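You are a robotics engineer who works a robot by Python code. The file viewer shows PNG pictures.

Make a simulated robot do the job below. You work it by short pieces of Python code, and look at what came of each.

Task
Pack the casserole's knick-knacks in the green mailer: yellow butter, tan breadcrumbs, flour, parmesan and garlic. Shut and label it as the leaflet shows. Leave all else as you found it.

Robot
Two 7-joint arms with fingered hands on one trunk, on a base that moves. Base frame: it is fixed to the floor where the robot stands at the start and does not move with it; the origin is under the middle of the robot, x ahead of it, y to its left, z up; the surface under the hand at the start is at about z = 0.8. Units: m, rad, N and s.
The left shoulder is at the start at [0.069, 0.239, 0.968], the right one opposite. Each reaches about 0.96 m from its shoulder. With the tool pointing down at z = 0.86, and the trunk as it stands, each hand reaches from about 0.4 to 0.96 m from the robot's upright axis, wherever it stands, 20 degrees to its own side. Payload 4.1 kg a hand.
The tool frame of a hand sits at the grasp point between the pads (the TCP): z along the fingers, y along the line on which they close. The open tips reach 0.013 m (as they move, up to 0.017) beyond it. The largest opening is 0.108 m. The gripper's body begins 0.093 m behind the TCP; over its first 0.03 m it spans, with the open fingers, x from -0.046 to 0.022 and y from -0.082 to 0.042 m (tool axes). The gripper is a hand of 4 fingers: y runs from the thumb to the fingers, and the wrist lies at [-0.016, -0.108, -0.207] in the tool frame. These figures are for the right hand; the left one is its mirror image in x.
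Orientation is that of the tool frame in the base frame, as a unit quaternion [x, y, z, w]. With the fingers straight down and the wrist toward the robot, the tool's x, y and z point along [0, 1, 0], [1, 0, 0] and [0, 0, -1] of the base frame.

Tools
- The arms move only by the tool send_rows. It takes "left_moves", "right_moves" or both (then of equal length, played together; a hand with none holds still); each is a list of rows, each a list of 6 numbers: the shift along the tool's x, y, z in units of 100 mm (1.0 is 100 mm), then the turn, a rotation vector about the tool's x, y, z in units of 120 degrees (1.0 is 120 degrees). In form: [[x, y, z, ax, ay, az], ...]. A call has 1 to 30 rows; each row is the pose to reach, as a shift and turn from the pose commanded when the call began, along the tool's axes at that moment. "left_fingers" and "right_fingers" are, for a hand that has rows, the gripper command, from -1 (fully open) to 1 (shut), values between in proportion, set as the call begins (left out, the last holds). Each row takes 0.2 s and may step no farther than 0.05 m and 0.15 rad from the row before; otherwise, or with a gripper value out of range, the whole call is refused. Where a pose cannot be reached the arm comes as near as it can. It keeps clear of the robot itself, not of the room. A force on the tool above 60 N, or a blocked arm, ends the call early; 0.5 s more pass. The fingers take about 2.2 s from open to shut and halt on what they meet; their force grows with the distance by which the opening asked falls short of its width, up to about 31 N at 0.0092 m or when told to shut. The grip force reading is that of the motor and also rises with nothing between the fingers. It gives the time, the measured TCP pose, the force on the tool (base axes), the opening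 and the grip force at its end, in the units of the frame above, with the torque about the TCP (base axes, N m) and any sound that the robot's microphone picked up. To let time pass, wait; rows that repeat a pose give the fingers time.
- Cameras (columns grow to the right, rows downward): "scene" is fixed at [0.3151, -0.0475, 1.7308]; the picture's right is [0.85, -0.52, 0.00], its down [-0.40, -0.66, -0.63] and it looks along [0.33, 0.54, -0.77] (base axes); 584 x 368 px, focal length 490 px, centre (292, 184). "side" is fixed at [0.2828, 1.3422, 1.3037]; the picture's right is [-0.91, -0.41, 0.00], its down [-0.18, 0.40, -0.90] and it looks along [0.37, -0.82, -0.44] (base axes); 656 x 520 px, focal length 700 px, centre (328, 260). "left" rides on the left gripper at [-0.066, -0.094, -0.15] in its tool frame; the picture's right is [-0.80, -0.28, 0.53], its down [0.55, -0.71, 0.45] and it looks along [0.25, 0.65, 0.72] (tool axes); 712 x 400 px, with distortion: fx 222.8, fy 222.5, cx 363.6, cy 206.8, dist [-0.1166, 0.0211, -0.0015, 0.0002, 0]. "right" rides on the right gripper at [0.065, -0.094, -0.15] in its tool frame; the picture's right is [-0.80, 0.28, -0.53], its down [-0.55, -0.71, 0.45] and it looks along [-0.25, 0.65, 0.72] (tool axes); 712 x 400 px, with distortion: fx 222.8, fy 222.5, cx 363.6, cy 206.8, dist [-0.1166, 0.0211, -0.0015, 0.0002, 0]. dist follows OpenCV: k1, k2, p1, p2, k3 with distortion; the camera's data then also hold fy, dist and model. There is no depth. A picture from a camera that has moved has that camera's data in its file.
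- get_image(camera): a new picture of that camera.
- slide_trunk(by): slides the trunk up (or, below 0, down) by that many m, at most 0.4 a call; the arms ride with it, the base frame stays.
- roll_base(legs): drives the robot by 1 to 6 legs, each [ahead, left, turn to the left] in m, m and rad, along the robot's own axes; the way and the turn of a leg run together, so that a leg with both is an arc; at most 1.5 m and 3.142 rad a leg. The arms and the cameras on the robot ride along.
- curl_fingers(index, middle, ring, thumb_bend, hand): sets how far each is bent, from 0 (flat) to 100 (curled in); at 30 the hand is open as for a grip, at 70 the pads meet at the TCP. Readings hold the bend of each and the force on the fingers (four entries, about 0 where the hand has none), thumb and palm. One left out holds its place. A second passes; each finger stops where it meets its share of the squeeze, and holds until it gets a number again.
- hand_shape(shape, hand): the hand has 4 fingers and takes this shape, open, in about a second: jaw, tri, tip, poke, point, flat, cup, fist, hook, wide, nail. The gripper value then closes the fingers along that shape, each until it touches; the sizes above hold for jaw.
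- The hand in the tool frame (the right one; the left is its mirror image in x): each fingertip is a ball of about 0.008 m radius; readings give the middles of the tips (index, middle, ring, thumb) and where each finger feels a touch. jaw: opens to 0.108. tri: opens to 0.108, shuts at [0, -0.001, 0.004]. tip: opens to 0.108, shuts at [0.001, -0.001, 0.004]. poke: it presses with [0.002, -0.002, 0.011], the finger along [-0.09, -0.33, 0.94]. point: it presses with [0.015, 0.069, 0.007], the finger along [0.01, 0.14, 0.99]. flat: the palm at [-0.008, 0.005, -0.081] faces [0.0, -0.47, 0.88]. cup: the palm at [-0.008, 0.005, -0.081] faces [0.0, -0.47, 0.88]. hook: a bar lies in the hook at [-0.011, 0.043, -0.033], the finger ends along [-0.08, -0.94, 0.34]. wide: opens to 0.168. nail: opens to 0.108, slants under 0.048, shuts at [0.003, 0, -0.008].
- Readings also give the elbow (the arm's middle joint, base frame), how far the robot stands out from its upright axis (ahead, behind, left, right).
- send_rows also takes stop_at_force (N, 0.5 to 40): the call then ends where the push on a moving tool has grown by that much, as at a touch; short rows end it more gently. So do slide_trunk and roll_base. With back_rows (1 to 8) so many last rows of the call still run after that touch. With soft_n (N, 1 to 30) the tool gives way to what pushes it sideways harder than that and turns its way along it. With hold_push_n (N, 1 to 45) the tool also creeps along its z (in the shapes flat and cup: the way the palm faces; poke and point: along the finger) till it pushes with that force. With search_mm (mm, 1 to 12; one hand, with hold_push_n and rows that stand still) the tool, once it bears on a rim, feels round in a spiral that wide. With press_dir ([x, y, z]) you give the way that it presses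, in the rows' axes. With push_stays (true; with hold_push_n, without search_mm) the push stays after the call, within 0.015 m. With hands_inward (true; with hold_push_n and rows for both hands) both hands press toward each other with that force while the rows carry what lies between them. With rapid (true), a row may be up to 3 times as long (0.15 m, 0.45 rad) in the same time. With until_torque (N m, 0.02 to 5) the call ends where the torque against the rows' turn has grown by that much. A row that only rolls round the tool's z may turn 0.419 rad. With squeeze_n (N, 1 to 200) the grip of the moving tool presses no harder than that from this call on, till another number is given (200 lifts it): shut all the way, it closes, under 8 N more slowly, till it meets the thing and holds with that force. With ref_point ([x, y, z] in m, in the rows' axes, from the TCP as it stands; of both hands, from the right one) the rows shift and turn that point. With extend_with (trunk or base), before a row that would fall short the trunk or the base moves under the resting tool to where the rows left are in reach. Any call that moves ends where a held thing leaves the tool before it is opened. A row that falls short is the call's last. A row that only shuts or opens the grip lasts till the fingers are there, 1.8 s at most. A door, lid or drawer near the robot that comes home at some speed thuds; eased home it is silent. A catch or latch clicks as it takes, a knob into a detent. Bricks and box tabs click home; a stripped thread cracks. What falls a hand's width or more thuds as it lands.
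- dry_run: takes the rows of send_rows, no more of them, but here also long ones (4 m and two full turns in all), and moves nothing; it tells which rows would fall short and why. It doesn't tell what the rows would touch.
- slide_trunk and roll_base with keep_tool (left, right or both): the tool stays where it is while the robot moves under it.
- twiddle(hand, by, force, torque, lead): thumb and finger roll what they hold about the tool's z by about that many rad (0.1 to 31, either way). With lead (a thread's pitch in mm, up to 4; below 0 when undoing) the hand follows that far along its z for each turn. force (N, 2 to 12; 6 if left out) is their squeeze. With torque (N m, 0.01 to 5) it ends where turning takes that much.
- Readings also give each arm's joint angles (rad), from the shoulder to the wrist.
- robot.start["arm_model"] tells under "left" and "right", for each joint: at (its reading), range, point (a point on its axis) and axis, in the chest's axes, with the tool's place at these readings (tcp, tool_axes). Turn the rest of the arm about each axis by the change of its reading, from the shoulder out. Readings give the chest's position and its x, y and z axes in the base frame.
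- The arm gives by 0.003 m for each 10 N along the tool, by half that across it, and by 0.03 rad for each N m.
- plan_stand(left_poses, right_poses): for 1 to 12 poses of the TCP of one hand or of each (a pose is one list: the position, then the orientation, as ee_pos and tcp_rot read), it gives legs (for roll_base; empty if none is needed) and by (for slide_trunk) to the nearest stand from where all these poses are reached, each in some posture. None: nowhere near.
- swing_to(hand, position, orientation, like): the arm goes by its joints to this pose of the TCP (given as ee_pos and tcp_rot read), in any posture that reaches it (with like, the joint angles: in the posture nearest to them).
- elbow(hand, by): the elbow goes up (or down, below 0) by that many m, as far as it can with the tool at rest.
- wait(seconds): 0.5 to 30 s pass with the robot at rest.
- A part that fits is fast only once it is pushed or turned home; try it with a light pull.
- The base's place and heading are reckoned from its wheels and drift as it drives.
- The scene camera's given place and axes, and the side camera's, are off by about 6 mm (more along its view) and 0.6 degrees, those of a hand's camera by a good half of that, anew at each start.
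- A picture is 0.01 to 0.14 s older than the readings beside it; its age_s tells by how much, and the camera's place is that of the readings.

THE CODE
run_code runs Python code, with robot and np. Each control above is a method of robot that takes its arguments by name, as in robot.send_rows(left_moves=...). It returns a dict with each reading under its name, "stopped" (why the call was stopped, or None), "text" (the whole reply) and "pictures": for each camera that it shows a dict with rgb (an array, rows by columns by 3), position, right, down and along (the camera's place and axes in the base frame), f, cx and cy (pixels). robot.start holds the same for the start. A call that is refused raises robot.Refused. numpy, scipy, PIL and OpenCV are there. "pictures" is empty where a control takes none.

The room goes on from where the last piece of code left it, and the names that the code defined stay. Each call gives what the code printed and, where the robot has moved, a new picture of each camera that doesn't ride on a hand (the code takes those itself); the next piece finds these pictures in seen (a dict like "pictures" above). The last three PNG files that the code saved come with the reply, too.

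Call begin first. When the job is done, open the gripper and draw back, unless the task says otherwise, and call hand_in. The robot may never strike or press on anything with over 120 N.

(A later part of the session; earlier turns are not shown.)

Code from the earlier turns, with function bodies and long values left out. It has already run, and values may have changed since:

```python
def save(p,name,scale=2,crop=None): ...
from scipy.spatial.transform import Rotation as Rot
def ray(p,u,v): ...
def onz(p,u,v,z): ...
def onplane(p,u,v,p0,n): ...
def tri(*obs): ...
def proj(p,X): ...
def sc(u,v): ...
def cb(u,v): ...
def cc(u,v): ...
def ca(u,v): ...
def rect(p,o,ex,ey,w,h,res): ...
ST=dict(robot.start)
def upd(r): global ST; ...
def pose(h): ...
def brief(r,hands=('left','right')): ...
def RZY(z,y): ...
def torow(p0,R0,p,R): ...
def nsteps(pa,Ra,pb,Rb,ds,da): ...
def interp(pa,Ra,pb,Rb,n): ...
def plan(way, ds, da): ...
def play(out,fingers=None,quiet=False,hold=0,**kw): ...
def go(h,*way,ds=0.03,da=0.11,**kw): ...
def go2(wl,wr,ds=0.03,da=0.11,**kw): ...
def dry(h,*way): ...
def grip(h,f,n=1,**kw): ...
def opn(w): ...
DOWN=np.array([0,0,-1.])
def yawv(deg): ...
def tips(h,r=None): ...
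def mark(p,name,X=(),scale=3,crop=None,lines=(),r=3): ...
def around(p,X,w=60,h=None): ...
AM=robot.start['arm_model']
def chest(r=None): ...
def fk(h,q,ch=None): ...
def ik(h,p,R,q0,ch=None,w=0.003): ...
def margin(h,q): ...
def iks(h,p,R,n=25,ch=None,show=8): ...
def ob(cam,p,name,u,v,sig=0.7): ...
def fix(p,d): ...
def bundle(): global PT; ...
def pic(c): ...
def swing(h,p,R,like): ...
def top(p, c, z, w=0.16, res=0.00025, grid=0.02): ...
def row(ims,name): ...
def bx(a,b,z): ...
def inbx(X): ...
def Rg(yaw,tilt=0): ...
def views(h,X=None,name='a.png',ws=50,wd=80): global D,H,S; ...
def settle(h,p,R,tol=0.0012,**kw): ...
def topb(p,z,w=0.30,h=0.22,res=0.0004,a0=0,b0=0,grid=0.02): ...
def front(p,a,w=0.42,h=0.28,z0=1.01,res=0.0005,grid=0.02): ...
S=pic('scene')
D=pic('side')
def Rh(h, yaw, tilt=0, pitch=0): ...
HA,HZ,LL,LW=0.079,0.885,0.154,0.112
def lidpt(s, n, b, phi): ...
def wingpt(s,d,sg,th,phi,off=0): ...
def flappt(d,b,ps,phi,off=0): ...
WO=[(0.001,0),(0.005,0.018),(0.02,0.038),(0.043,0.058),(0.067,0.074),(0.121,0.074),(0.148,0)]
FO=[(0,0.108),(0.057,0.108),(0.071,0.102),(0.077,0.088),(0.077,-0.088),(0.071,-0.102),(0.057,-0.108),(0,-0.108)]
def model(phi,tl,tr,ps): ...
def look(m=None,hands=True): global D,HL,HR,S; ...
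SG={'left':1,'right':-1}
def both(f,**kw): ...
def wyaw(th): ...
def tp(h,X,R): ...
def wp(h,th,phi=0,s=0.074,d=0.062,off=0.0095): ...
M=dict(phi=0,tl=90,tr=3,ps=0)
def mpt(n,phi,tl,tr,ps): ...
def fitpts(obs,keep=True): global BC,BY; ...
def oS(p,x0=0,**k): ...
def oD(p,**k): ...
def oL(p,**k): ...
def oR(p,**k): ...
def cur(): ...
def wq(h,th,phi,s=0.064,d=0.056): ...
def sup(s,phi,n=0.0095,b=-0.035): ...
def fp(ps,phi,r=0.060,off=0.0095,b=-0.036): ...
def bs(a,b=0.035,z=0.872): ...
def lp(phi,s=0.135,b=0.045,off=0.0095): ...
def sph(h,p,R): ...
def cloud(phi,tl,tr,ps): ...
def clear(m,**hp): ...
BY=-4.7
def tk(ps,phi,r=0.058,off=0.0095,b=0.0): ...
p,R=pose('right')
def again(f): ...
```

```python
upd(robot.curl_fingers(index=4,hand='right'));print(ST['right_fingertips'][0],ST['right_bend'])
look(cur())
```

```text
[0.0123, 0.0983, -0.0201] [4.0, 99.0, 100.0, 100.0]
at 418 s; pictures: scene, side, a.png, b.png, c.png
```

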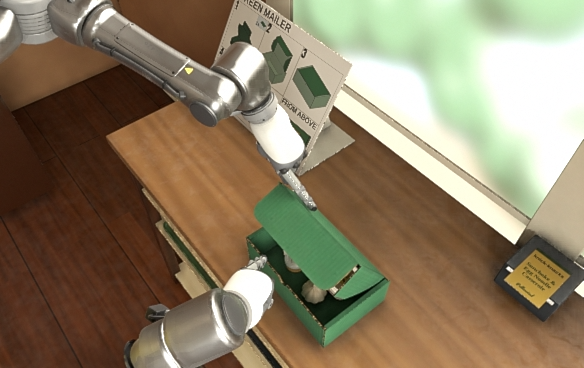

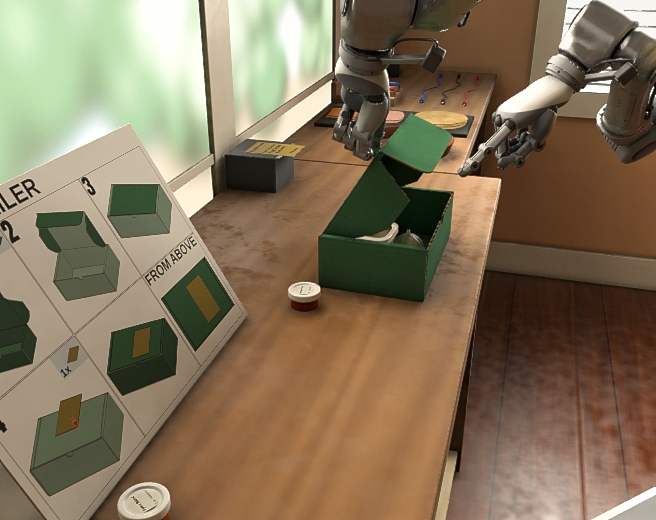

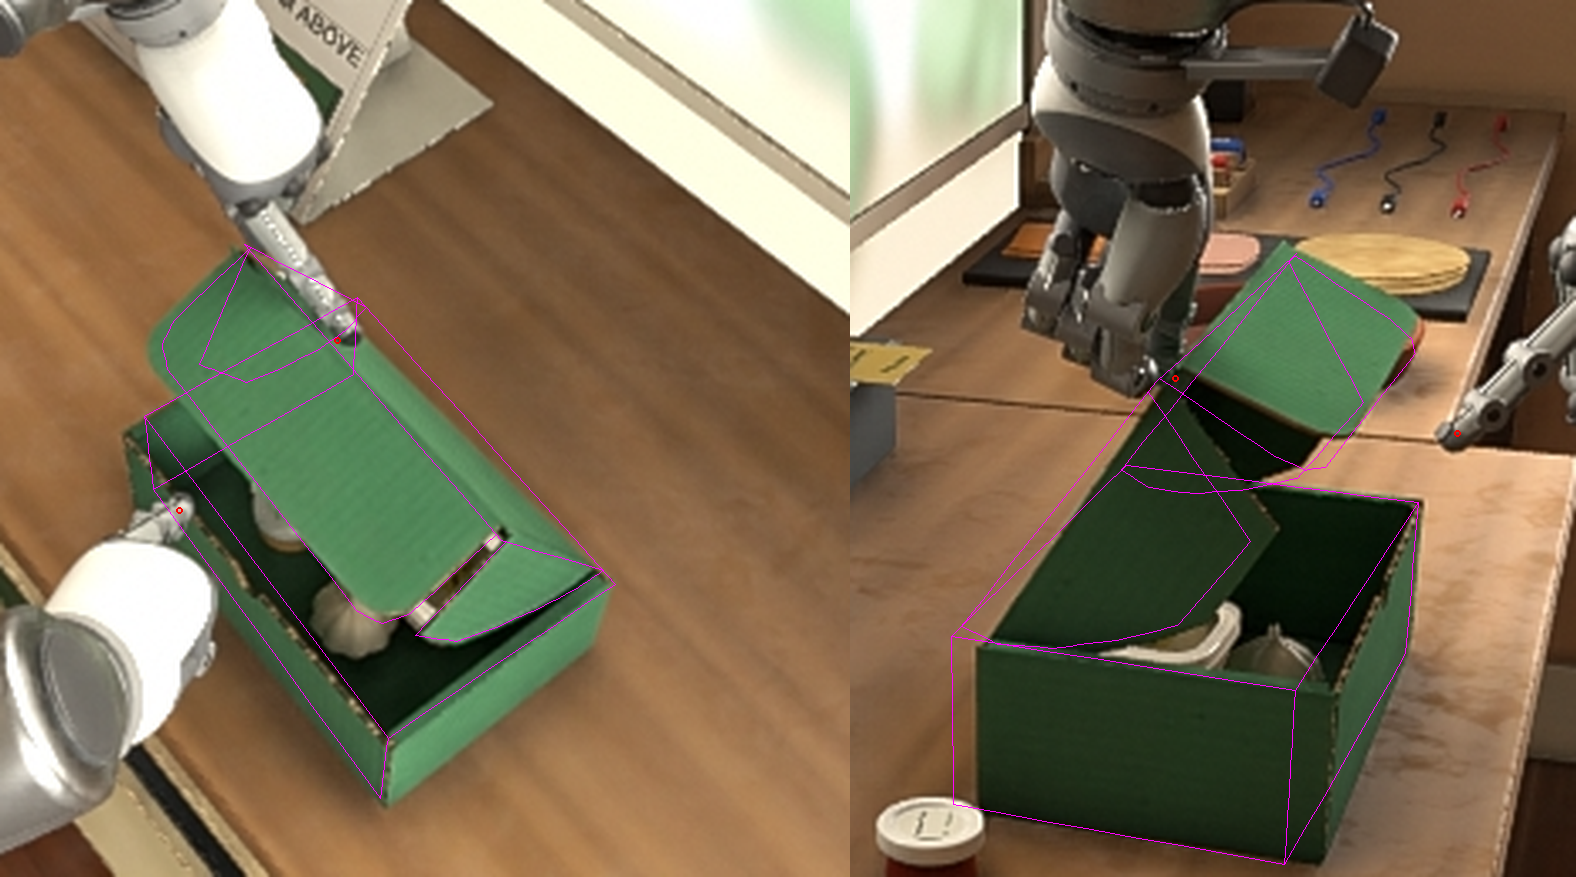

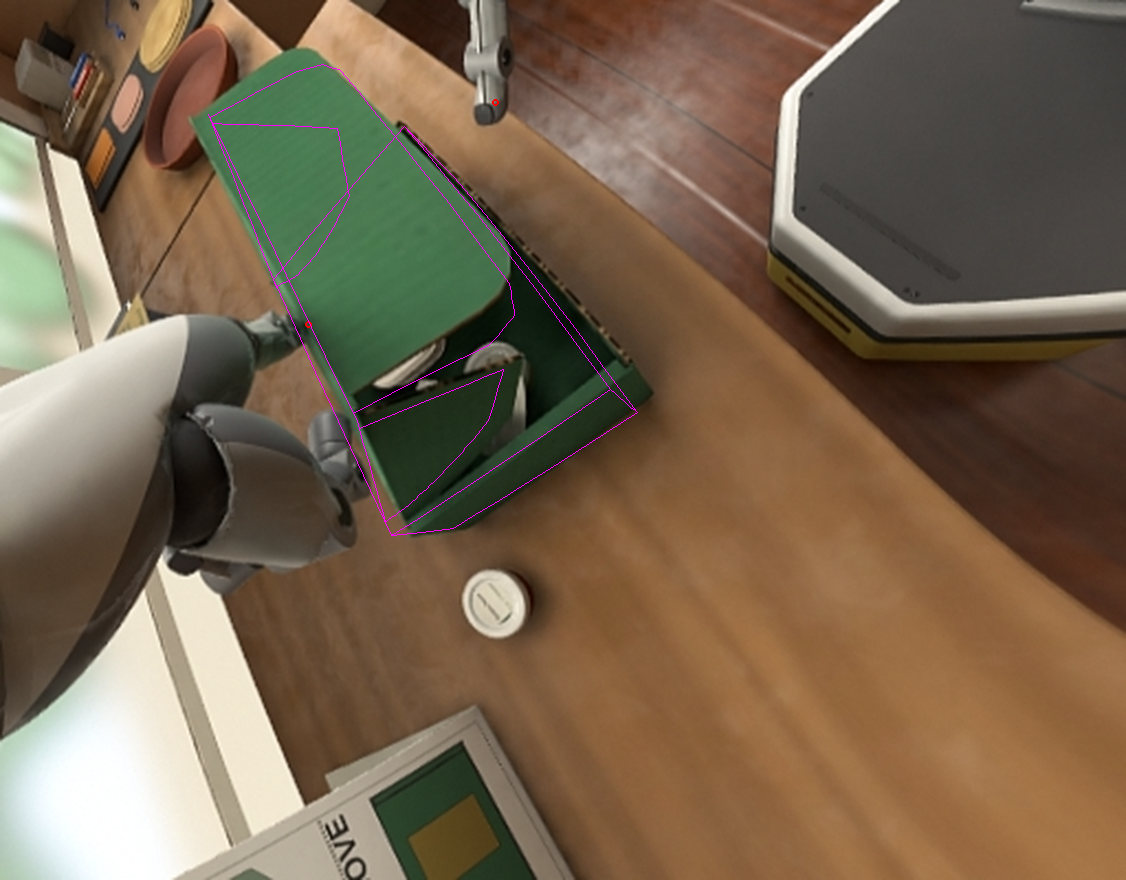

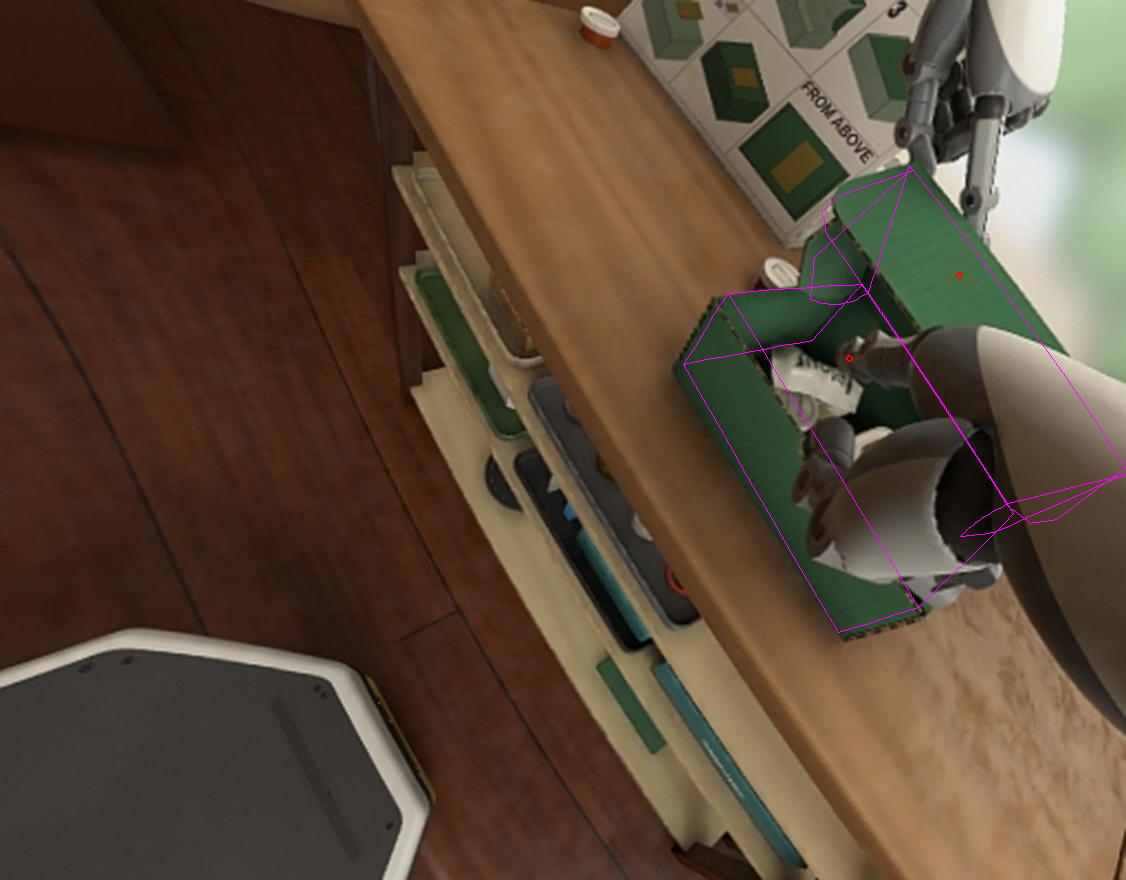

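```python
p,R=pose('left')
again(lambda:go('left',(p+0.03*yawv(BY)+[0,0,0.02],R),(p+0.06*yawv(BY)+[0,0,0.08],R),ds=0.008,quiet=True))
p,R=pose('right');go('right',(p-0.04*yawv(BY+90)+[0,0,-0.01],R),quiet=True)
for h in SG: upd(robot.hand_shape(shape='poke',hand=h))
for i in range(3):
    r=upd(robot.wait(seconds=0.53));print(r['right_fingertips'][0],r['left_fingertips'][0])
print(ST['right_fingertips'],ST['right_joint angles'])
look(cur())
```

```text
[0.0024, -0.0005, 0.0033] [-0.0016, -0.0009, 0.0033]
[0.0024, -0.0005, 0.0033] [-0.0016, -0.0009, 0.0033]
[0.0024, -0.0005, 0.0033] [-0.0016, -0.0009, 0.0033]
[[0.0024, -0.0005, 0.0033], [-0.0105, -0.0038, -0.0497], [-0.027, -0.0068, -0.0588], [0.0068, -0.0034, -0.0442]] [0.396, 0.595, -0.759, 2.506, 0.391, -1.688, 0.714]
at 427 s; pictures: scene, side, a.png, b.png, c.png
```

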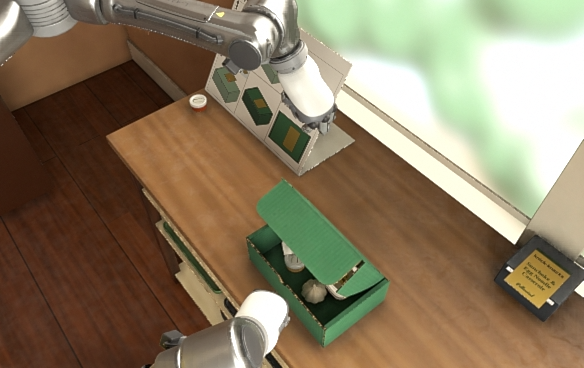

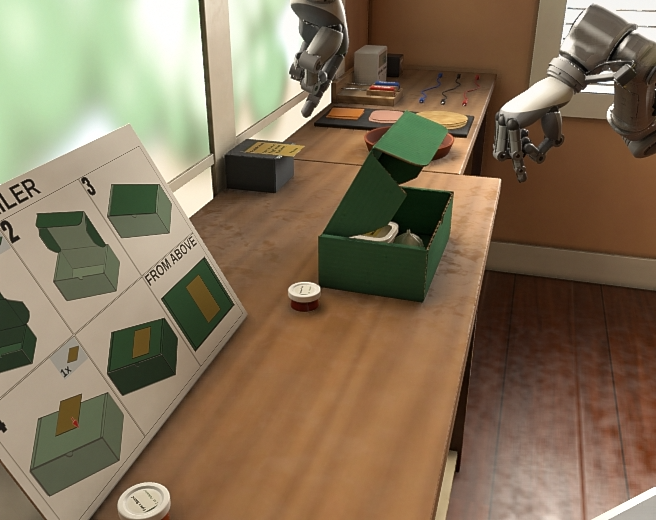

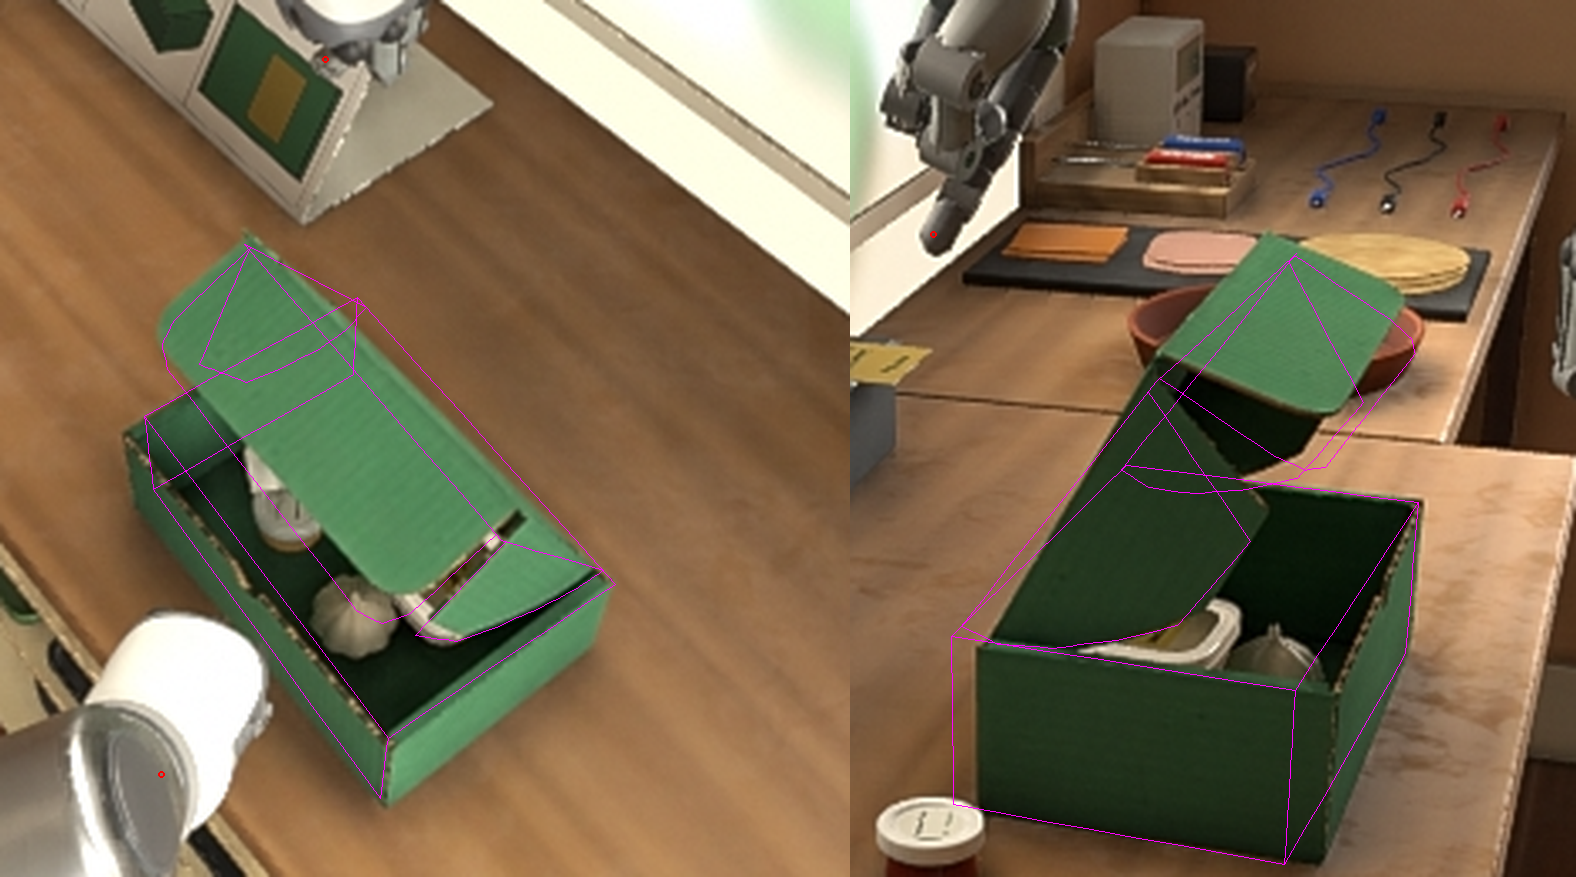

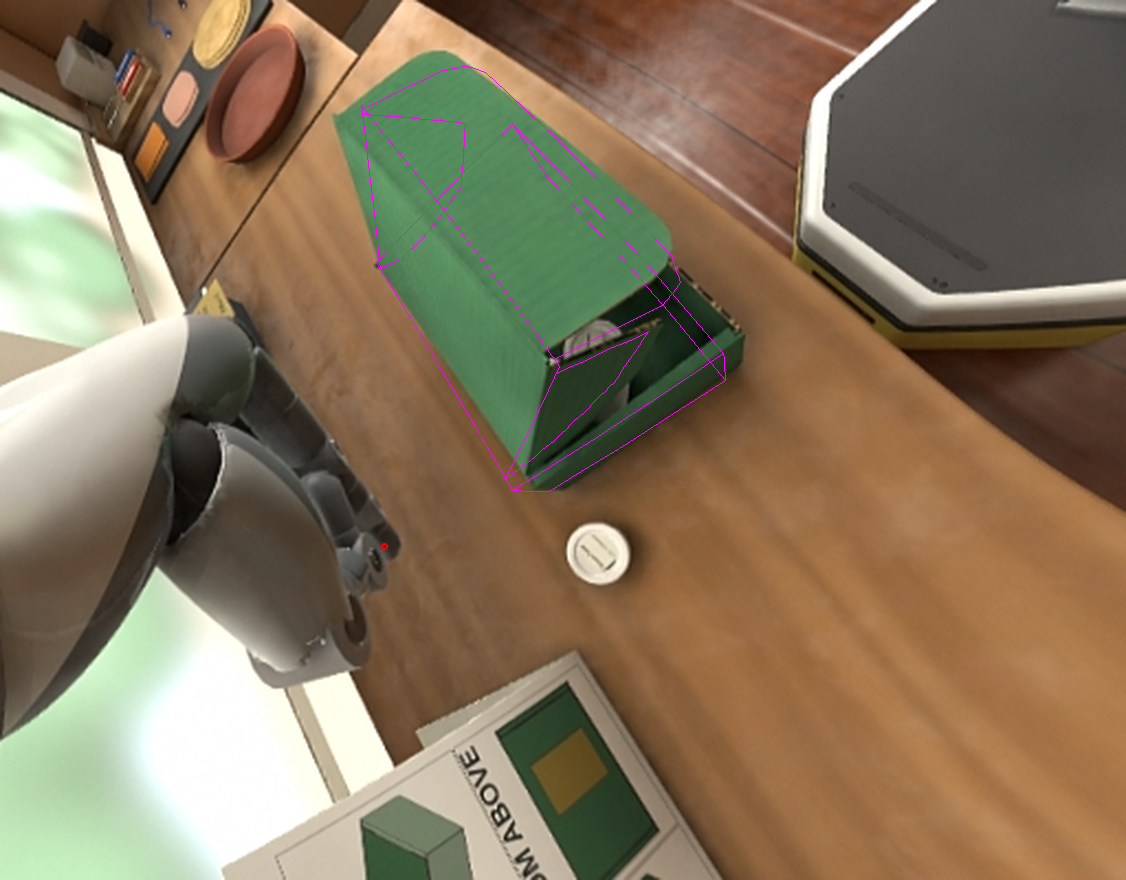

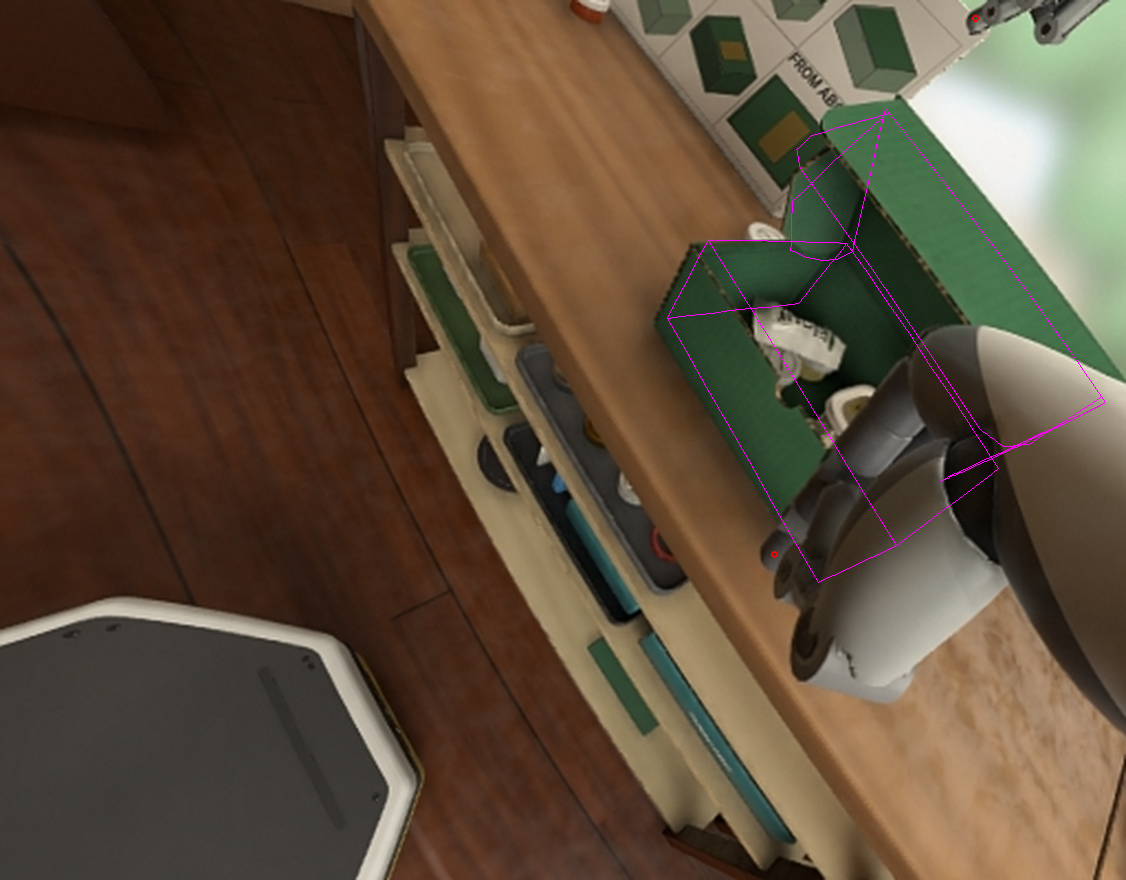

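```python
M['phi']=26
fitpts(oS(S,FRt=(389,741),FRb=(385,805),BRb=(595,648),FLt=(122,435),cL=(243,230),cR=(527,512),wR=(431,617))+oD(D,BLb=(978,812),FLb=(1322,864),FLt=(1336,694),BLt=(976,645),wL=(1268,509),cL=(1157,353),cR=(1268,233),FRt=(1423,501)))
print(HA,HZ,LL,LW,WO,FO)
for h in ['left','right']:
    p,R=pose(h);print(h,p,np.round(R.as_matrix(),2));print(np.round(R.inv().apply(tips(h)-p),4))
print(ST.keys())
look(cur())
```

```text
BC [0.61   0.3567 0.    ] BY 6.3 {'phi': 28.3, 'tl': 96.7, 'tr': 96.5, 'ps': 83.0} res [1.4 0.3 2.5 1.2 0.8 0.2 0.6 1.  0.8 0.9 0.8 0.1 1.6 0.6 0.5]
0.079 0.885 0.154 0.112 [(0.001, 0), (0.005, 0.018), (0.02, 0.038), (0.043, 0.058), (0.067, 0.074), (0.121, 0.074), (0.148, 0)] [(0, 0.108), (0.057, 0.108), (0.071, 0.102), (0.077, 0.088), (0.077, -0.088), (0.071, -0.102), (0.057, -0.108), (0, -0.108)]
left [0.6836 0.511  1.077 ] [[ 0.96  0.16  0.22]
 [ 0.09 -0.95  0.31]
 [ 0.26 -0.28 -0.92]]
[[-0.0016 -0.0009  0.0033]
 [ 0.0099 -0.0046 -0.0513]
 [ 0.0273 -0.0082 -0.0597]
 [-0.0064 -0.0035 -0.0435]]
right [0.4295 0.2555 0.9394] [[-0.59  0.8  -0.  ]
 [ 0.8   0.59  0.  ]
 [ 0.01 -0.   -1.  ]]
[[ 0.0024 -0.0005  0.0033]
 [-0.0105 -0.0038 -0.0497]
 [-0.027  -0.0068 -0.0588]
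 [ 0.0068 -0.0034 -0.0442]]
dict_keys(['stopped', 'text', 'time_s', 'left_ee_pos', 'left_tcp_rot', 'left_wrist_force', 'left_mean force', 'left_moment', 'left_opening', 'left_grasp_force', 'left_shape', 'left_bend', 'left_finger forces', 'left_fingertips', 'left_joint angles', 'left_elbow', 'right_ee_pos', 'right_tcp_rot', 'right_wrist_force', 'right_mean force', 'right_moment', 'right_opening', 'right_grasp_force', 'right_shape', 'right_bend', 'right_finger forces', 'right_fingertips', 'right_joint angles', 'right_elbow', 'trunk travel left (down, up)', 'robot x, y, heading', 'stands out', 'chest position', 'chest axes', 'pictures'])
at 427 s; pictures: a.png, b.png, c.png
```

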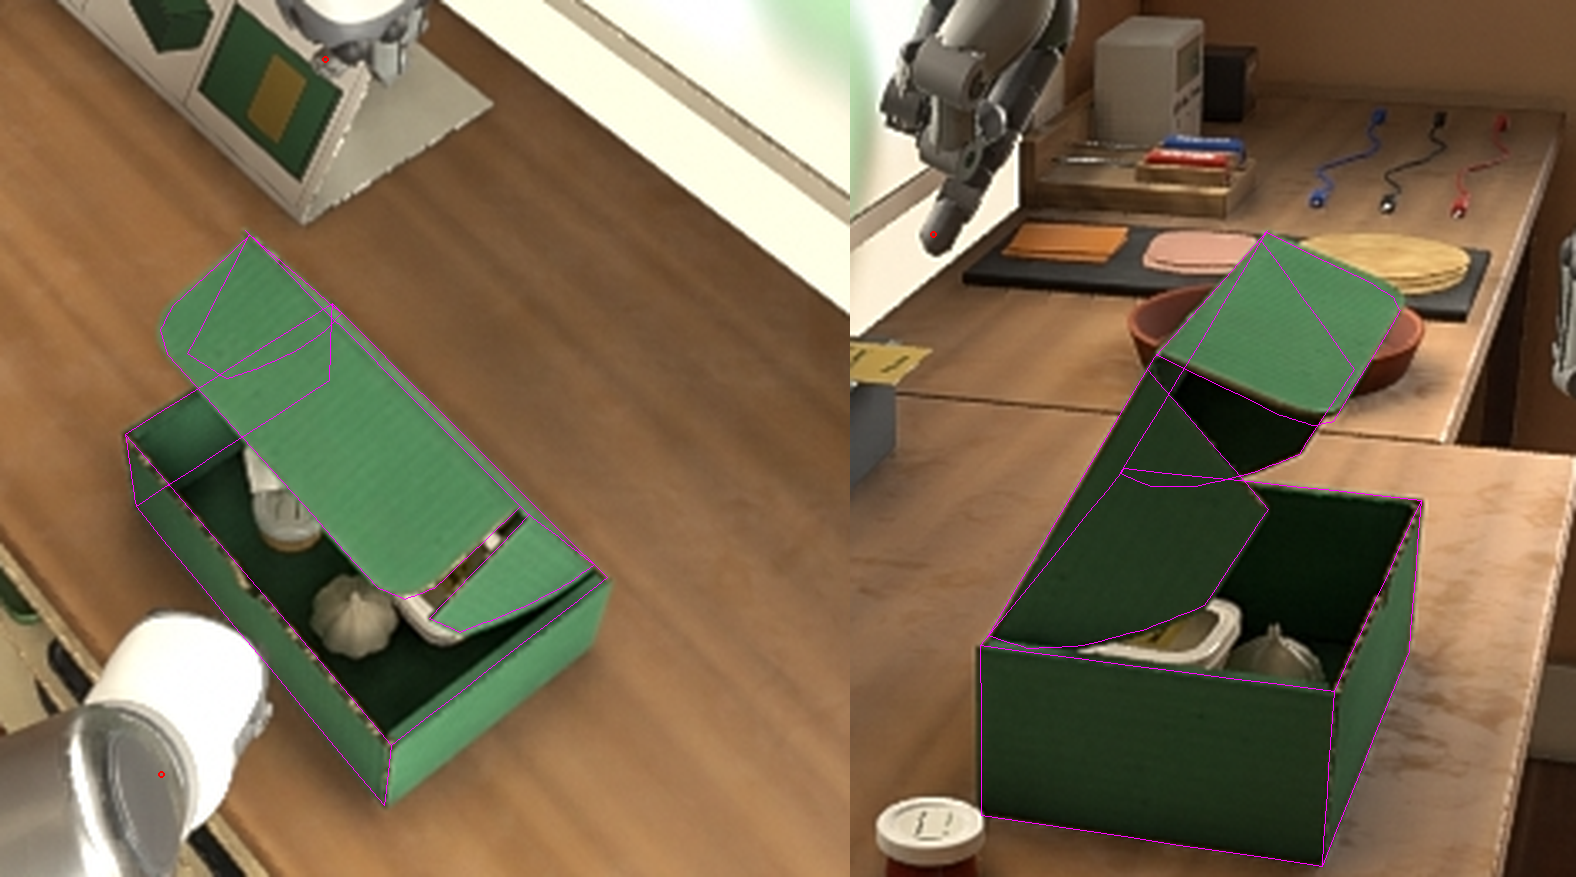

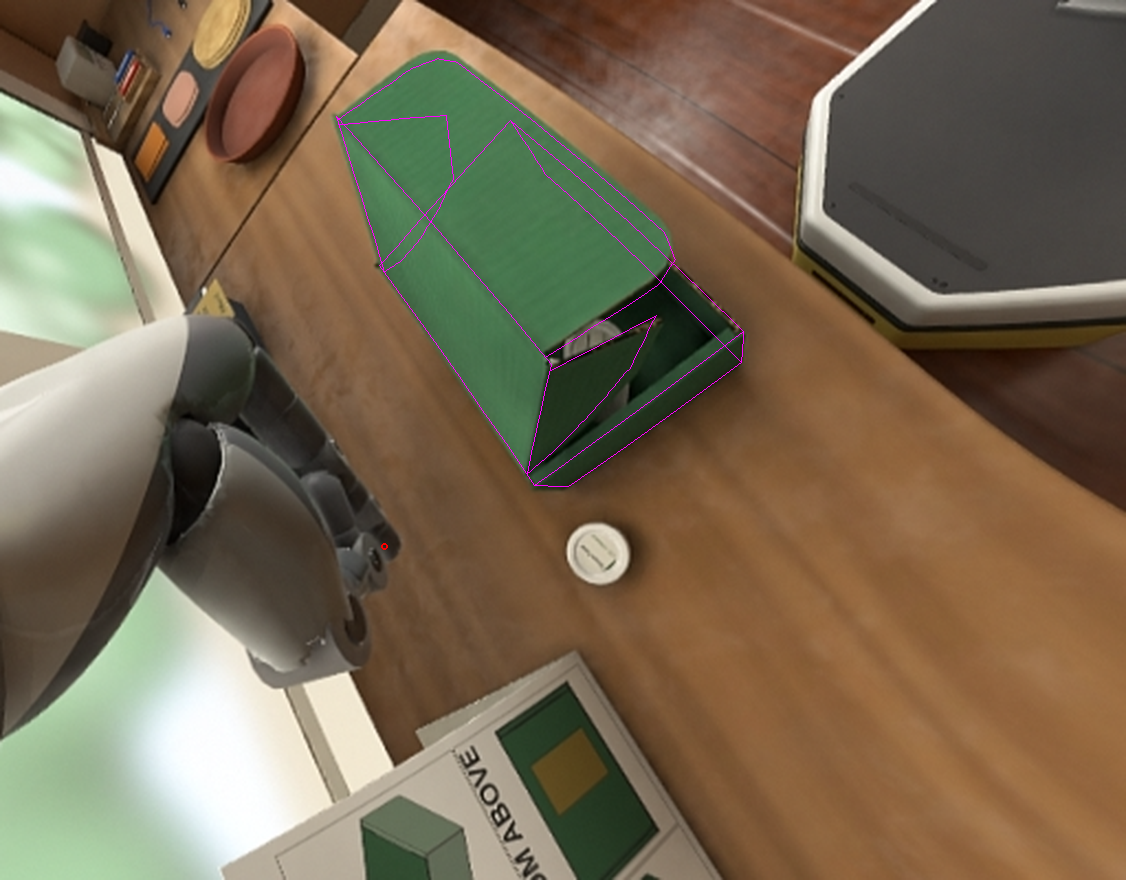

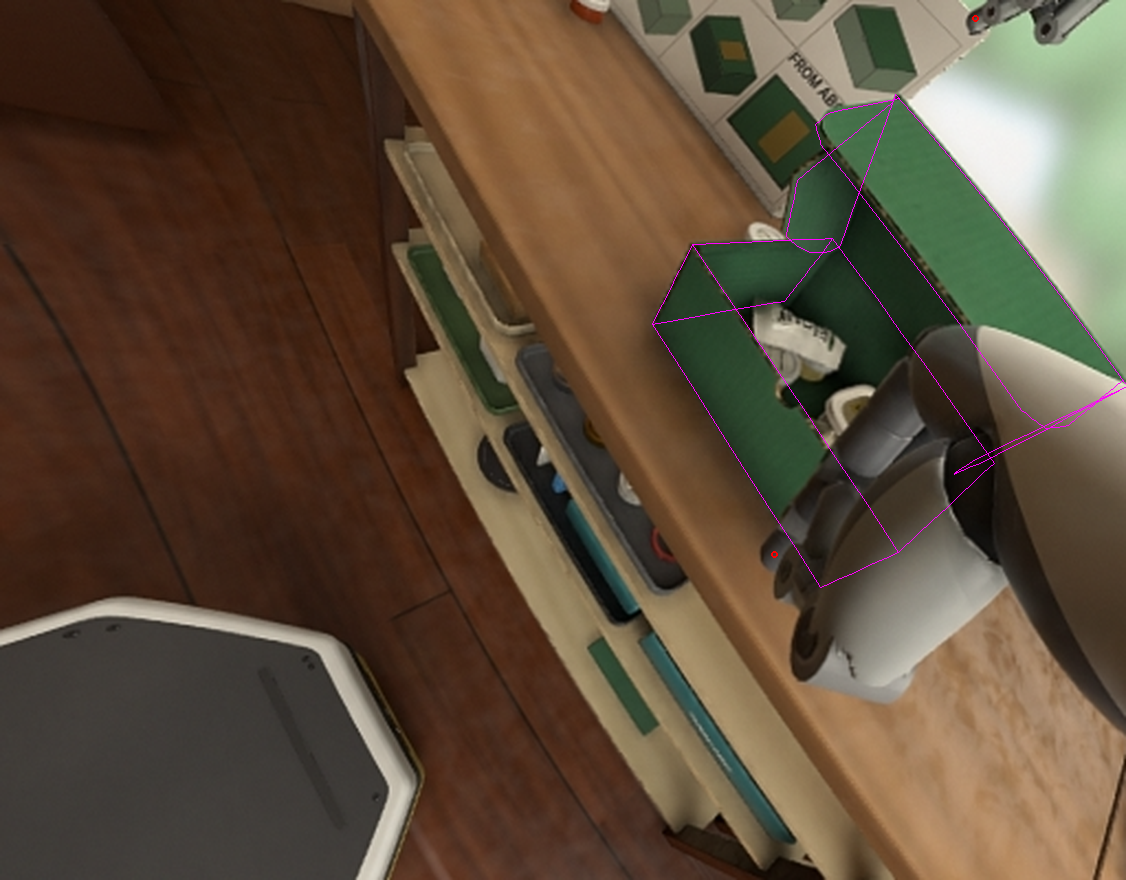

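```python
def wedge(h,phi,ps,sf=0.09,r=0.058,b=0.0,up=0.0,yaw=0):
    T=flappt(r,b,ps,phi,0.0095);F=lidpt(sf,-0.0095,b,phi)
    y=(F-T);d=np.linalg.norm(y);y/=d
    z=np.cross(y,yawv(BY+90));z=z if z[2]<0 else -z
    R=RZY(z,y)
    if yaw: R=R*Rot.from_rotvec([0,0,np.radians(yaw)])
    p=(T+F)/2-R.apply([0.005*(1 if h=='left' else -1),0,0.003+up])
    return p,R,d-0.016
print(AM['left']['range'],AM['right']['range'])
print(ST['left_joint angles'],ST['right_joint angles'],ST['chest position'],ST['trunk travel left (down, up)'])
for h in ['left','right']:
    for phi,ps in [(28,83),(40,108),(66,108)]:
        p,R,w=wedge(h,phi,ps);print(h,phi,ps,p,'pitch',round(np.degrees(-np.arcsin(R.apply([0,1,0])[2]))),'open',round(w,4))
        iks(h,p,R,n=20,show=4)
```

```text
[[-1.15192, 2.96706], [-0.40143, 2.56563], [-2.56563, 2.56563], [0.03491, 2.51327], [-2.86234, 2.86234], [-2.00713, 2.00713], [-3.00197, 3.00197]] [[-1.15192, 2.96706], [-0.40143, 2.56563], [-2.56563, 2.56563], [0.03491, 2.51327], [-2.86234, 2.86234], [-2.00713, 2.00713], [-3.00197, 3.00197]]
[1.628, 0.822, -1.484, 1.511, 1.77, -1.002, -0.66] [0.396, 0.595, -0.759, 2.506, 0.391, -1.688, 0.714] [-0.0381, 0.3009, 1.2516] [-0.76, 0.18]
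left 28 83 [0.6088 0.3516 0.9918] pitch 23 open 0.088
0.58 [ 1.89  0.46 -1.98  1.59  1.69 -0.88  1.43] elbow [0.38 0.58 1.39]
0.5 [ 1.37  0.47 -1.25  1.57  1.19 -1.5   1.34] elbow [0.39 0.64 1.22]
0.41 [ 2.02  0.38 -2.16  1.58  1.87 -0.72  1.38] elbow [0.37 0.55 1.43]
0.39 [ 1.92  0.41 -2.17  1.19 -1.01  0.84 -2.25] elbow [0.38 0.57 1.39]
left 40 108 [0.5954 0.3501 0.9624] pitch -1 open 0.0712
0.62 [ 1.45  0.57 -1.62  1.89  0.73 -1.33  1.82] elbow [0.38 0.67 1.25]
0.57 [ 1.9   0.44 -2.    1.55 -1.96  0.87 -1.39] elbow [0.38 0.58 1.39]
0.56 [ 1.42  0.54 -1.33  1.59 -2.3   1.34 -1.73] elbow [0.38 0.66 1.24]
0.56 [ 1.3   0.54 -1.44  1.88  0.66 -1.45  1.69] elbow [0.37 0.68 1.19]
left 66 108 [0.5711 0.3474 0.9133] pitch -27 open 0.0712
0.48 [ 0.76  0.37 -1.28  1.85 -0.3  -1.53  1.5 ] elbow [0.27 0.66 1.  ]
0.47 [ 0.41  0.07 -0.87  1.79 -0.57 -1.33  1.  ] elbow [0.17 0.56 0.91]
0.46 [ 0.81  0.39 -1.34  1.86 -0.26 -1.55  1.56] elbow [0.28 0.66 1.01]
0.46 [ 1.43  0.45 -2.    1.95  0.14 -1.55  2.29] elbow [0.39 0.64 1.21]
right 28 83 [0.6077 0.3615 0.9918] pitch 23 open 0.088
0.79 [ 1.72  0.63 -1.78  1.69  1.49 -1.07  1.46] elbow [0.46 0.05 1.35]
0.73 [ 1.76  0.62 -1.84  1.69  1.53 -1.01  1.46] elbow [0.45 0.06 1.36]
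0.5 [ 1.33  0.56 -1.09  1.27 -1.95  1.51 -2.19] elbow [0.46 0.04 1.22]
0.35 [ 2.02  0.48 -2.22  1.67  1.82 -0.68  1.41] elbow [0.43 0.13 1.44]
right 40 108 [0.5943 0.36   0.9624] pitch -1 open 0.0712
0.64 [ 1.82  0.58 -1.93  1.65 -2.05  0.94 -1.41] elbow [0.45 0.08 1.38]
0.54 [ 1.45  0.69 -1.67  1.97  0.71 -1.3   1.85] elbow [0.46 0.   1.26]
0.49 [ 1.17  0.62 -1.33  1.95  0.6  -1.51  1.61] elbow [ 0.44 -0.01  1.16]
0.32 [ 1.91  0.57 -2.24  1.97  0.77 -0.88  2.27] elbow [0.44 0.09 1.4 ]
right 66 108 [0.57   0.3573 0.9133] pitch -27 open 0.0712
0.6 [ 0.4   0.2  -0.88  1.88 -0.51 -1.37  1.05] elbow [0.24 0.05 0.91]
0.52 [ 0.62  0.41 -1.14  1.92 -0.36 -1.49  1.37] elbow [0.32 0.   0.97]
0.51 [ 0.63  0.42 -1.15  1.92 -0.36 -1.5   1.38] elbow [0.32 0.   0.97]
0.5 [ 0.33  0.1  -0.78  1.86 -0.57 -1.3   0.92] elbow [0.21 0.08 0.89]
at 427 s; pictures: none, as the robot has not moved
```

```python
TIP={'left':np.array([-0.002,-0.001,0.003]),'right':np.array([0.002,-0.001,0.003])}
go('left',((0.64,0.55,1.12),None))
p,R=pose('right')
dry('right',((0.44,0.15,1.0),R),((0.52,0.08,1.12),R))
go('right',((0.44,0.15,1.0),R),((0.52,0.08,1.12),R))
r=upd(robot.hand_shape(shape='jaw',hand='right'));brief(r)
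print(r['right_fingertips'])
```

```text
t=427.9 stop=None
  left p=[0.6393 0.5496 1.1204] F=[-0.4 -0.5  0.2] M=[0.02 0.   0.  ] open=0.0000 gf=0.1 ff=[0.1, 0.0, 0.1, 0.0, 0.0, 0.1]
  err left [-0.0007 -0.0004  0.0004] 0.002 elbow [0.3037, 0.7799, 1.3705] q [ 1.66  0.99 -1.46  1.69  1.8  -1.03 -0.63]
right hand would fall short: row 1, 2 (row 1: joint 4, 6 at its end (1 is at the shoulder); short by 0.072 m and 0.0 rad; another posture of the arm reaches the last pose; with extend_with the robot looks for a place from which the rows are in reach)
right fingertips at the last pose, as now bent (base frame): [[0.518, 0.08, 1.117], [0.522, 0.068, 1.17], [0.53, 0.052, 1.179], [0.514, 0.081, 1.164]]
t=428.9 stop=None
  right p=[0.4337 0.2108 0.9639] F=[-0.2  0.1 -0.2] M=[-0.02 -0.03  0.  ] open=0.0003 gf=0.0 ff=[0.0, 0.0, 0.0, 0.0, 0.0, 0.0]
  err right [-0.0863  0.1308 -0.1561] 0.008 elbow [0.1825, 0.0498, 0.8892] q [ 0.23  0.14 -0.32  2.52  0.28 -2.01  0.14]
t=429.8 stop=None
  left p=[0.6393 0.5495 1.1208] F=[ 0.3 -0.2  0.4] M=[0.02 0.03 0.  ] open=0.0000 gf=0.1 ff=[0.1, 0.1, 0.0, 0.0, 0.0, 0.0]
  right p=[0.4345 0.2115 0.9642] F=[0.2 0.1 0. ] M=[-0.02 -0.02 -0.05] open=0.1004 gf=0.1 ff=[0.1, 0.0, 0.0, 0.1, 0.0, 0.0]
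[[0.0061, 0.0559, 0.0047], [-0.0102, 0.0541, 0.0042], [-0.029, 0.0524, 0.0012], [-0.0073, -0.0585, 0.0022]]
at 430 s; pictures: scene, side
```

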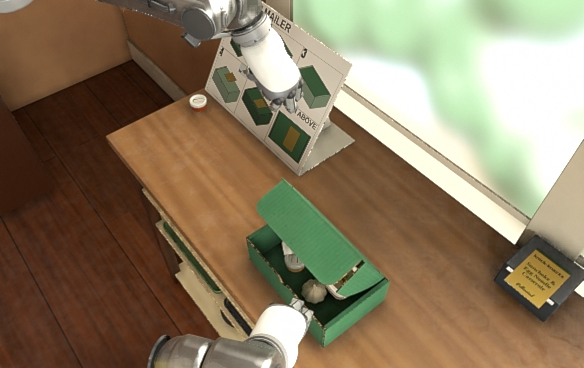

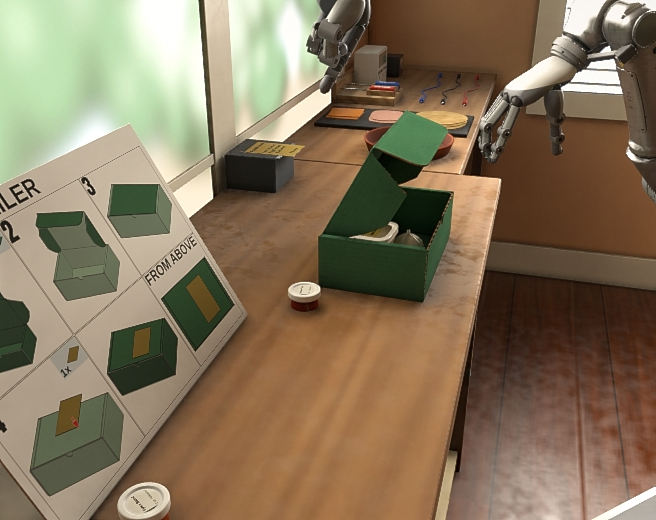

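```python
r=upd(robot.elbow(hand='right',by=0.25));brief(r);print(r['right_joint angles'],r['right_elbow'])
p,R=pose('right')
dry('right',((0.45,0.15,1.0),R),((0.52,0.08,1.12),R))
```

```text
t=430.4 stop=None
  left p=[0.6393 0.5495 1.1209] F=[ 0.   0.4 -0.3] M=[-0.02  0.04 -0.02] open=0.0000 gf=0.0 ff=[0.0, 0.1, 0.0, 0.0, 0.1, 0.0]
  right p=[0.4345 0.2115 0.9643] F=[-0.4  0.1 -0.5] M=[-0.02  0.    0.05] open=0.1058 gf=0.0 ff=[0.1, 0.0, 0.0, 0.1, 0.0, 0.0]
[0.236, 0.143, -0.321, 2.522, 0.284, -2.011, 0.141] [0.1835, 0.047, 0.8886]
right hand would fall short: row 1, 2 (row 1: joint 4, 6 at its end (1 is at the shoulder); short by 0.07 m and 0.0 rad; another posture of the arm reaches the last pose; with extend_with the robot looks for a place from which the rows are in reach)
right fingertips at the last pose, as now bent (base frame): [[0.565, 0.123, 1.116], [0.576, 0.109, 1.116], [0.587, 0.094, 1.119], [0.475, 0.039, 1.118]]
at 430 s; pictures: scene, side
```

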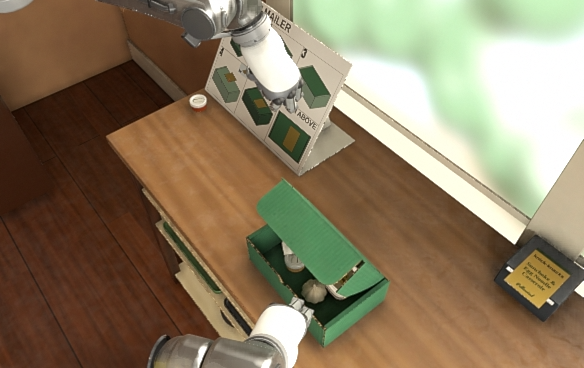

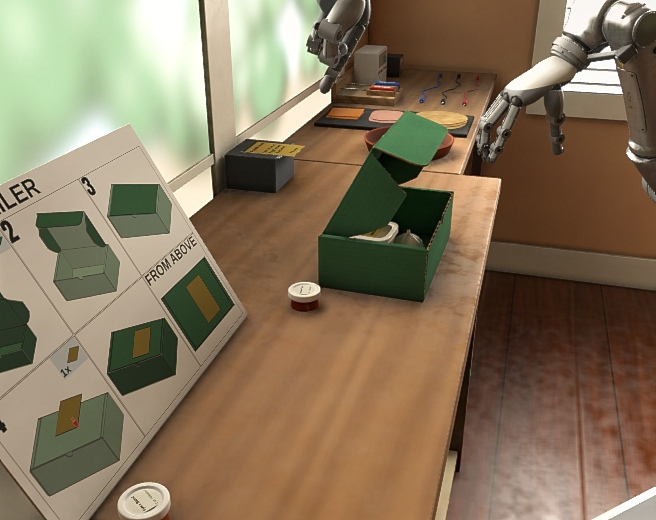

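```python
q0=np.array(ST['right_joint angles'])
Rt=Rh('right',35,0,0)
for P in [(0.50,0.02,1.12),(0.55,0.0,1.05)]:
    q1,e=ik('right',np.array(P),Rt,np.array([1.5,0.9,-1.2,1.8,1.5,-1.1,0.5]));print(P,np.round(q1,2),e)
    for t in np.linspace(0,1,9):
        p,R,J=fk('right',q0+(q1-q0)*t);print(round(t,2),p,'finger',p+R.apply([0,0.07,0]),'elbow',np.round(J[3],2))
```

```text
(0.5, 0.02, 1.12) [ 1.32  1.85 -1.31  2.41  1.54 -0.73  0.37] 5.833119833114975e-05
0.0 [0.4325 0.2096 0.9649] finger [0.4891 0.2509 0.965 ] elbow [0.19 0.05 0.89]
0.12 [0.4618 0.2366 0.9946] finger [0.5072 0.2897 0.9998] elbow [ 0.25 -0.02  0.92]
0.25 [0.475  0.2507 1.0096] finger [0.5091 0.3117 1.0135] elbow [ 0.3  -0.07  0.98]
0.38 [0.4819 0.2443 1.0139] finger [0.508  0.3093 1.0129] elbow [ 0.33 -0.13  1.05]
0.5 [0.4882 0.2167 1.0165] finger [0.5111 0.2825 1.01  ] elbow [ 0.34 -0.17  1.13]
0.62 [0.4948 0.1731 1.0259] finger [0.5197 0.2377 1.0154] elbow [ 0.33 -0.21  1.21]
0.75 [0.4999 0.1215 1.0466] finger [0.5314 0.183  1.0353] elbow [ 0.29 -0.24  1.28]
0.88 [0.5017 0.0693 1.0786] finger [0.5432 0.1251 1.0707] elbow [ 0.24 -0.26  1.34]
1.0 [0.5  0.02 1.12] finger [0.5526 0.0662 1.12  ] elbow [ 0.17 -0.28  1.38]
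(0.55, 0.0, 1.05) [ 1.17  1.72 -1.35  2.25  1.43 -0.62  0.31] 5.641819613519849e-05
0.0 [0.4325 0.2096 0.9649] finger [0.4891 0.2509 0.965 ] elbow [0.19 0.05 0.89]
0.12 [0.4616 0.2398 0.9838] finger [0.5075 0.2925 0.9884] elbow [ 0.24 -0.01  0.92]
0.25 [0.4763 0.2569 0.988 ] finger [0.5115 0.3174 0.9915] elbow [ 0.28 -0.07  0.97]
0.38 [0.4856 0.2535 0.9817] finger [0.513  0.3179 0.9812] elbow [ 0.32 -0.12  1.03]
0.5 [0.4959 0.228  0.9738] finger [0.5199 0.2936 0.9687] elbow [ 0.33 -0.16  1.1 ]
0.62 [0.5089 0.1843 0.9729] finger [0.5344 0.2489 0.9644] elbow [ 0.33 -0.2   1.17]
0.75 [0.5238 0.1285 0.9847] finger [0.5555 0.1901 0.9754] elbow [ 0.31 -0.23  1.24]
0.88 [0.5383 0.0661 1.0108] finger [0.5798 0.1221 1.0041] elbow [ 0.27 -0.26  1.3 ]
1.0 [0.55 0.   1.05] finger [0.6026 0.0462 1.05  ] elbow [ 0.21 -0.28  1.35]
at 430 s; pictures: none, as the robot has not moved
```

```python
R1=RZY(DOWN,yawv(0))*Rot.from_rotvec([np.radians(-15),0,0])
R2=RZY(DOWN,yawv(-15))*Rot.from_rotvec([np.radians(-25),0,0])
dry('right',((0.46,0.14,0.95),R1),((0.52,0.02,0.96),R2),((0.62,-0.08,1.05),R2))
```

```text
every row is in reach
right fingertips at the last pose, as now bent (base frame): [[0.678, -0.086, 1.072], [0.674, -0.104, 1.073], [0.668, -0.121, 1.075], [0.566, -0.072, 1.022]]
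at 430 s; pictures: scene, side
```

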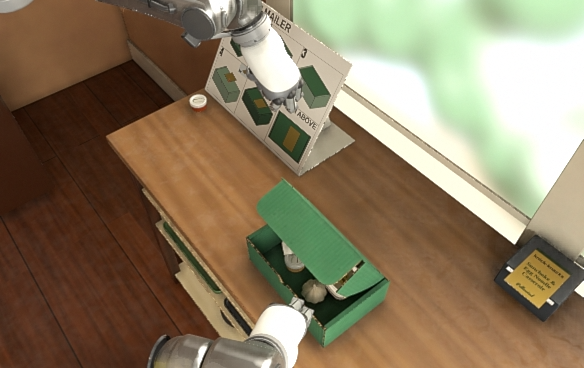

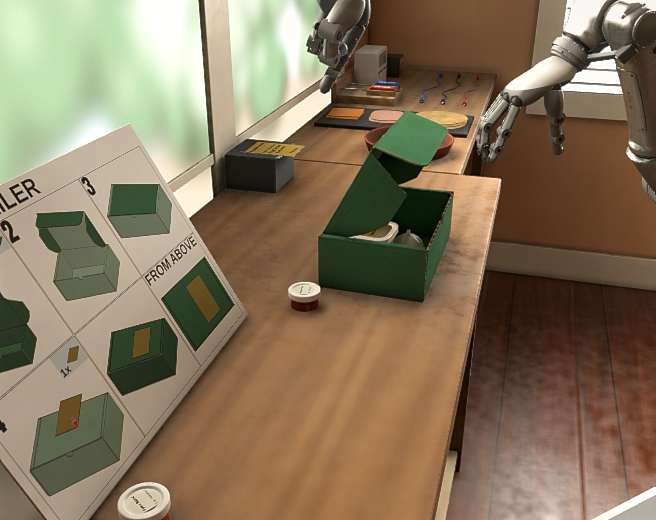

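```python
go('right',((0.46,0.14,0.95),R1),((0.52,0.02,0.96),R2),((0.62,-0.08,1.08),R2))
q0=np.array(ST['right_joint angles'])
Rt=Rh('right',0,0,5)
P=(0.60,0.12,1.10)
q1,e=ik('right',np.array(P),Rt,np.array([1.72,0.9,-1.78,1.9,1.49,-1.07,1.2]));print(P,np.round(q1,2),e)
for t in np.linspace(0,1,9):
    p,R,J=fk('right',q0+(q1-q0)*t);print(round(t,2),p,'finger',p+R.apply([0,0.07,0]),'elbow',np.round(J[3],2))
```

```text
t=434.7 stop=None
  right p=[ 0.6209 -0.0829  1.081 ] F=[-0.1 -0.6 -0.8] M=[ 0.   -0.01  0.03] open=0.1058 gf=0.0 ff=[0.1, 0.0, 0.0, 0.1, 0.0, 0.0]
  err right [ 0.0009 -0.0029  0.001 ] 0.007 elbow [0.2352, -0.0968, 0.9554] q [ 0.32  0.53  0.13  2.22  0.08 -1.57  0.49]
(0.6, 0.12, 1.1) [ 1.71  1.36 -1.75  2.22  1.12 -1.04  1.41] 4.482011942690868e-05
0.0 [ 0.6179 -0.0819  1.0813] finger [ 0.6794 -0.0982  1.1107] elbow [ 0.24 -0.1   0.95]
0.12 [0.6596 0.0407 1.1409] finger [0.7203 0.0413 1.1757] elbow [ 0.3  -0.11  1.  ]
0.25 [0.6644 0.1457 1.1738] finger [0.7226 0.1611 1.2097] elbow [ 0.34 -0.11  1.06]
0.38 [0.6508 0.2196 1.1793] finger [0.7067 0.2465 1.2118] elbow [ 0.37 -0.12  1.12]
0.5 [0.6337 0.2564 1.1649] finger [0.6892 0.2902 1.1907] elbow [ 0.39 -0.13  1.18]
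0.62 [0.6213 0.257  1.142 ] finger [0.679  0.2925 1.1594] elbow [ 0.4  -0.14  1.24]
0.75 [0.6142 0.2279 1.1209] finger [0.6762 0.2593 1.1295] elbow [ 0.39 -0.15  1.3 ]
0.88 [0.6088 0.1787 1.1068] finger [0.6753 0.2005 1.1075] elbow [ 0.36 -0.17  1.35]
1.0 [0.6  0.12 1.1 ] finger [0.6693 0.1277 1.0939] elbow [ 0.33 -0.19  1.39]
at 435 s; pictures: scene, side
```

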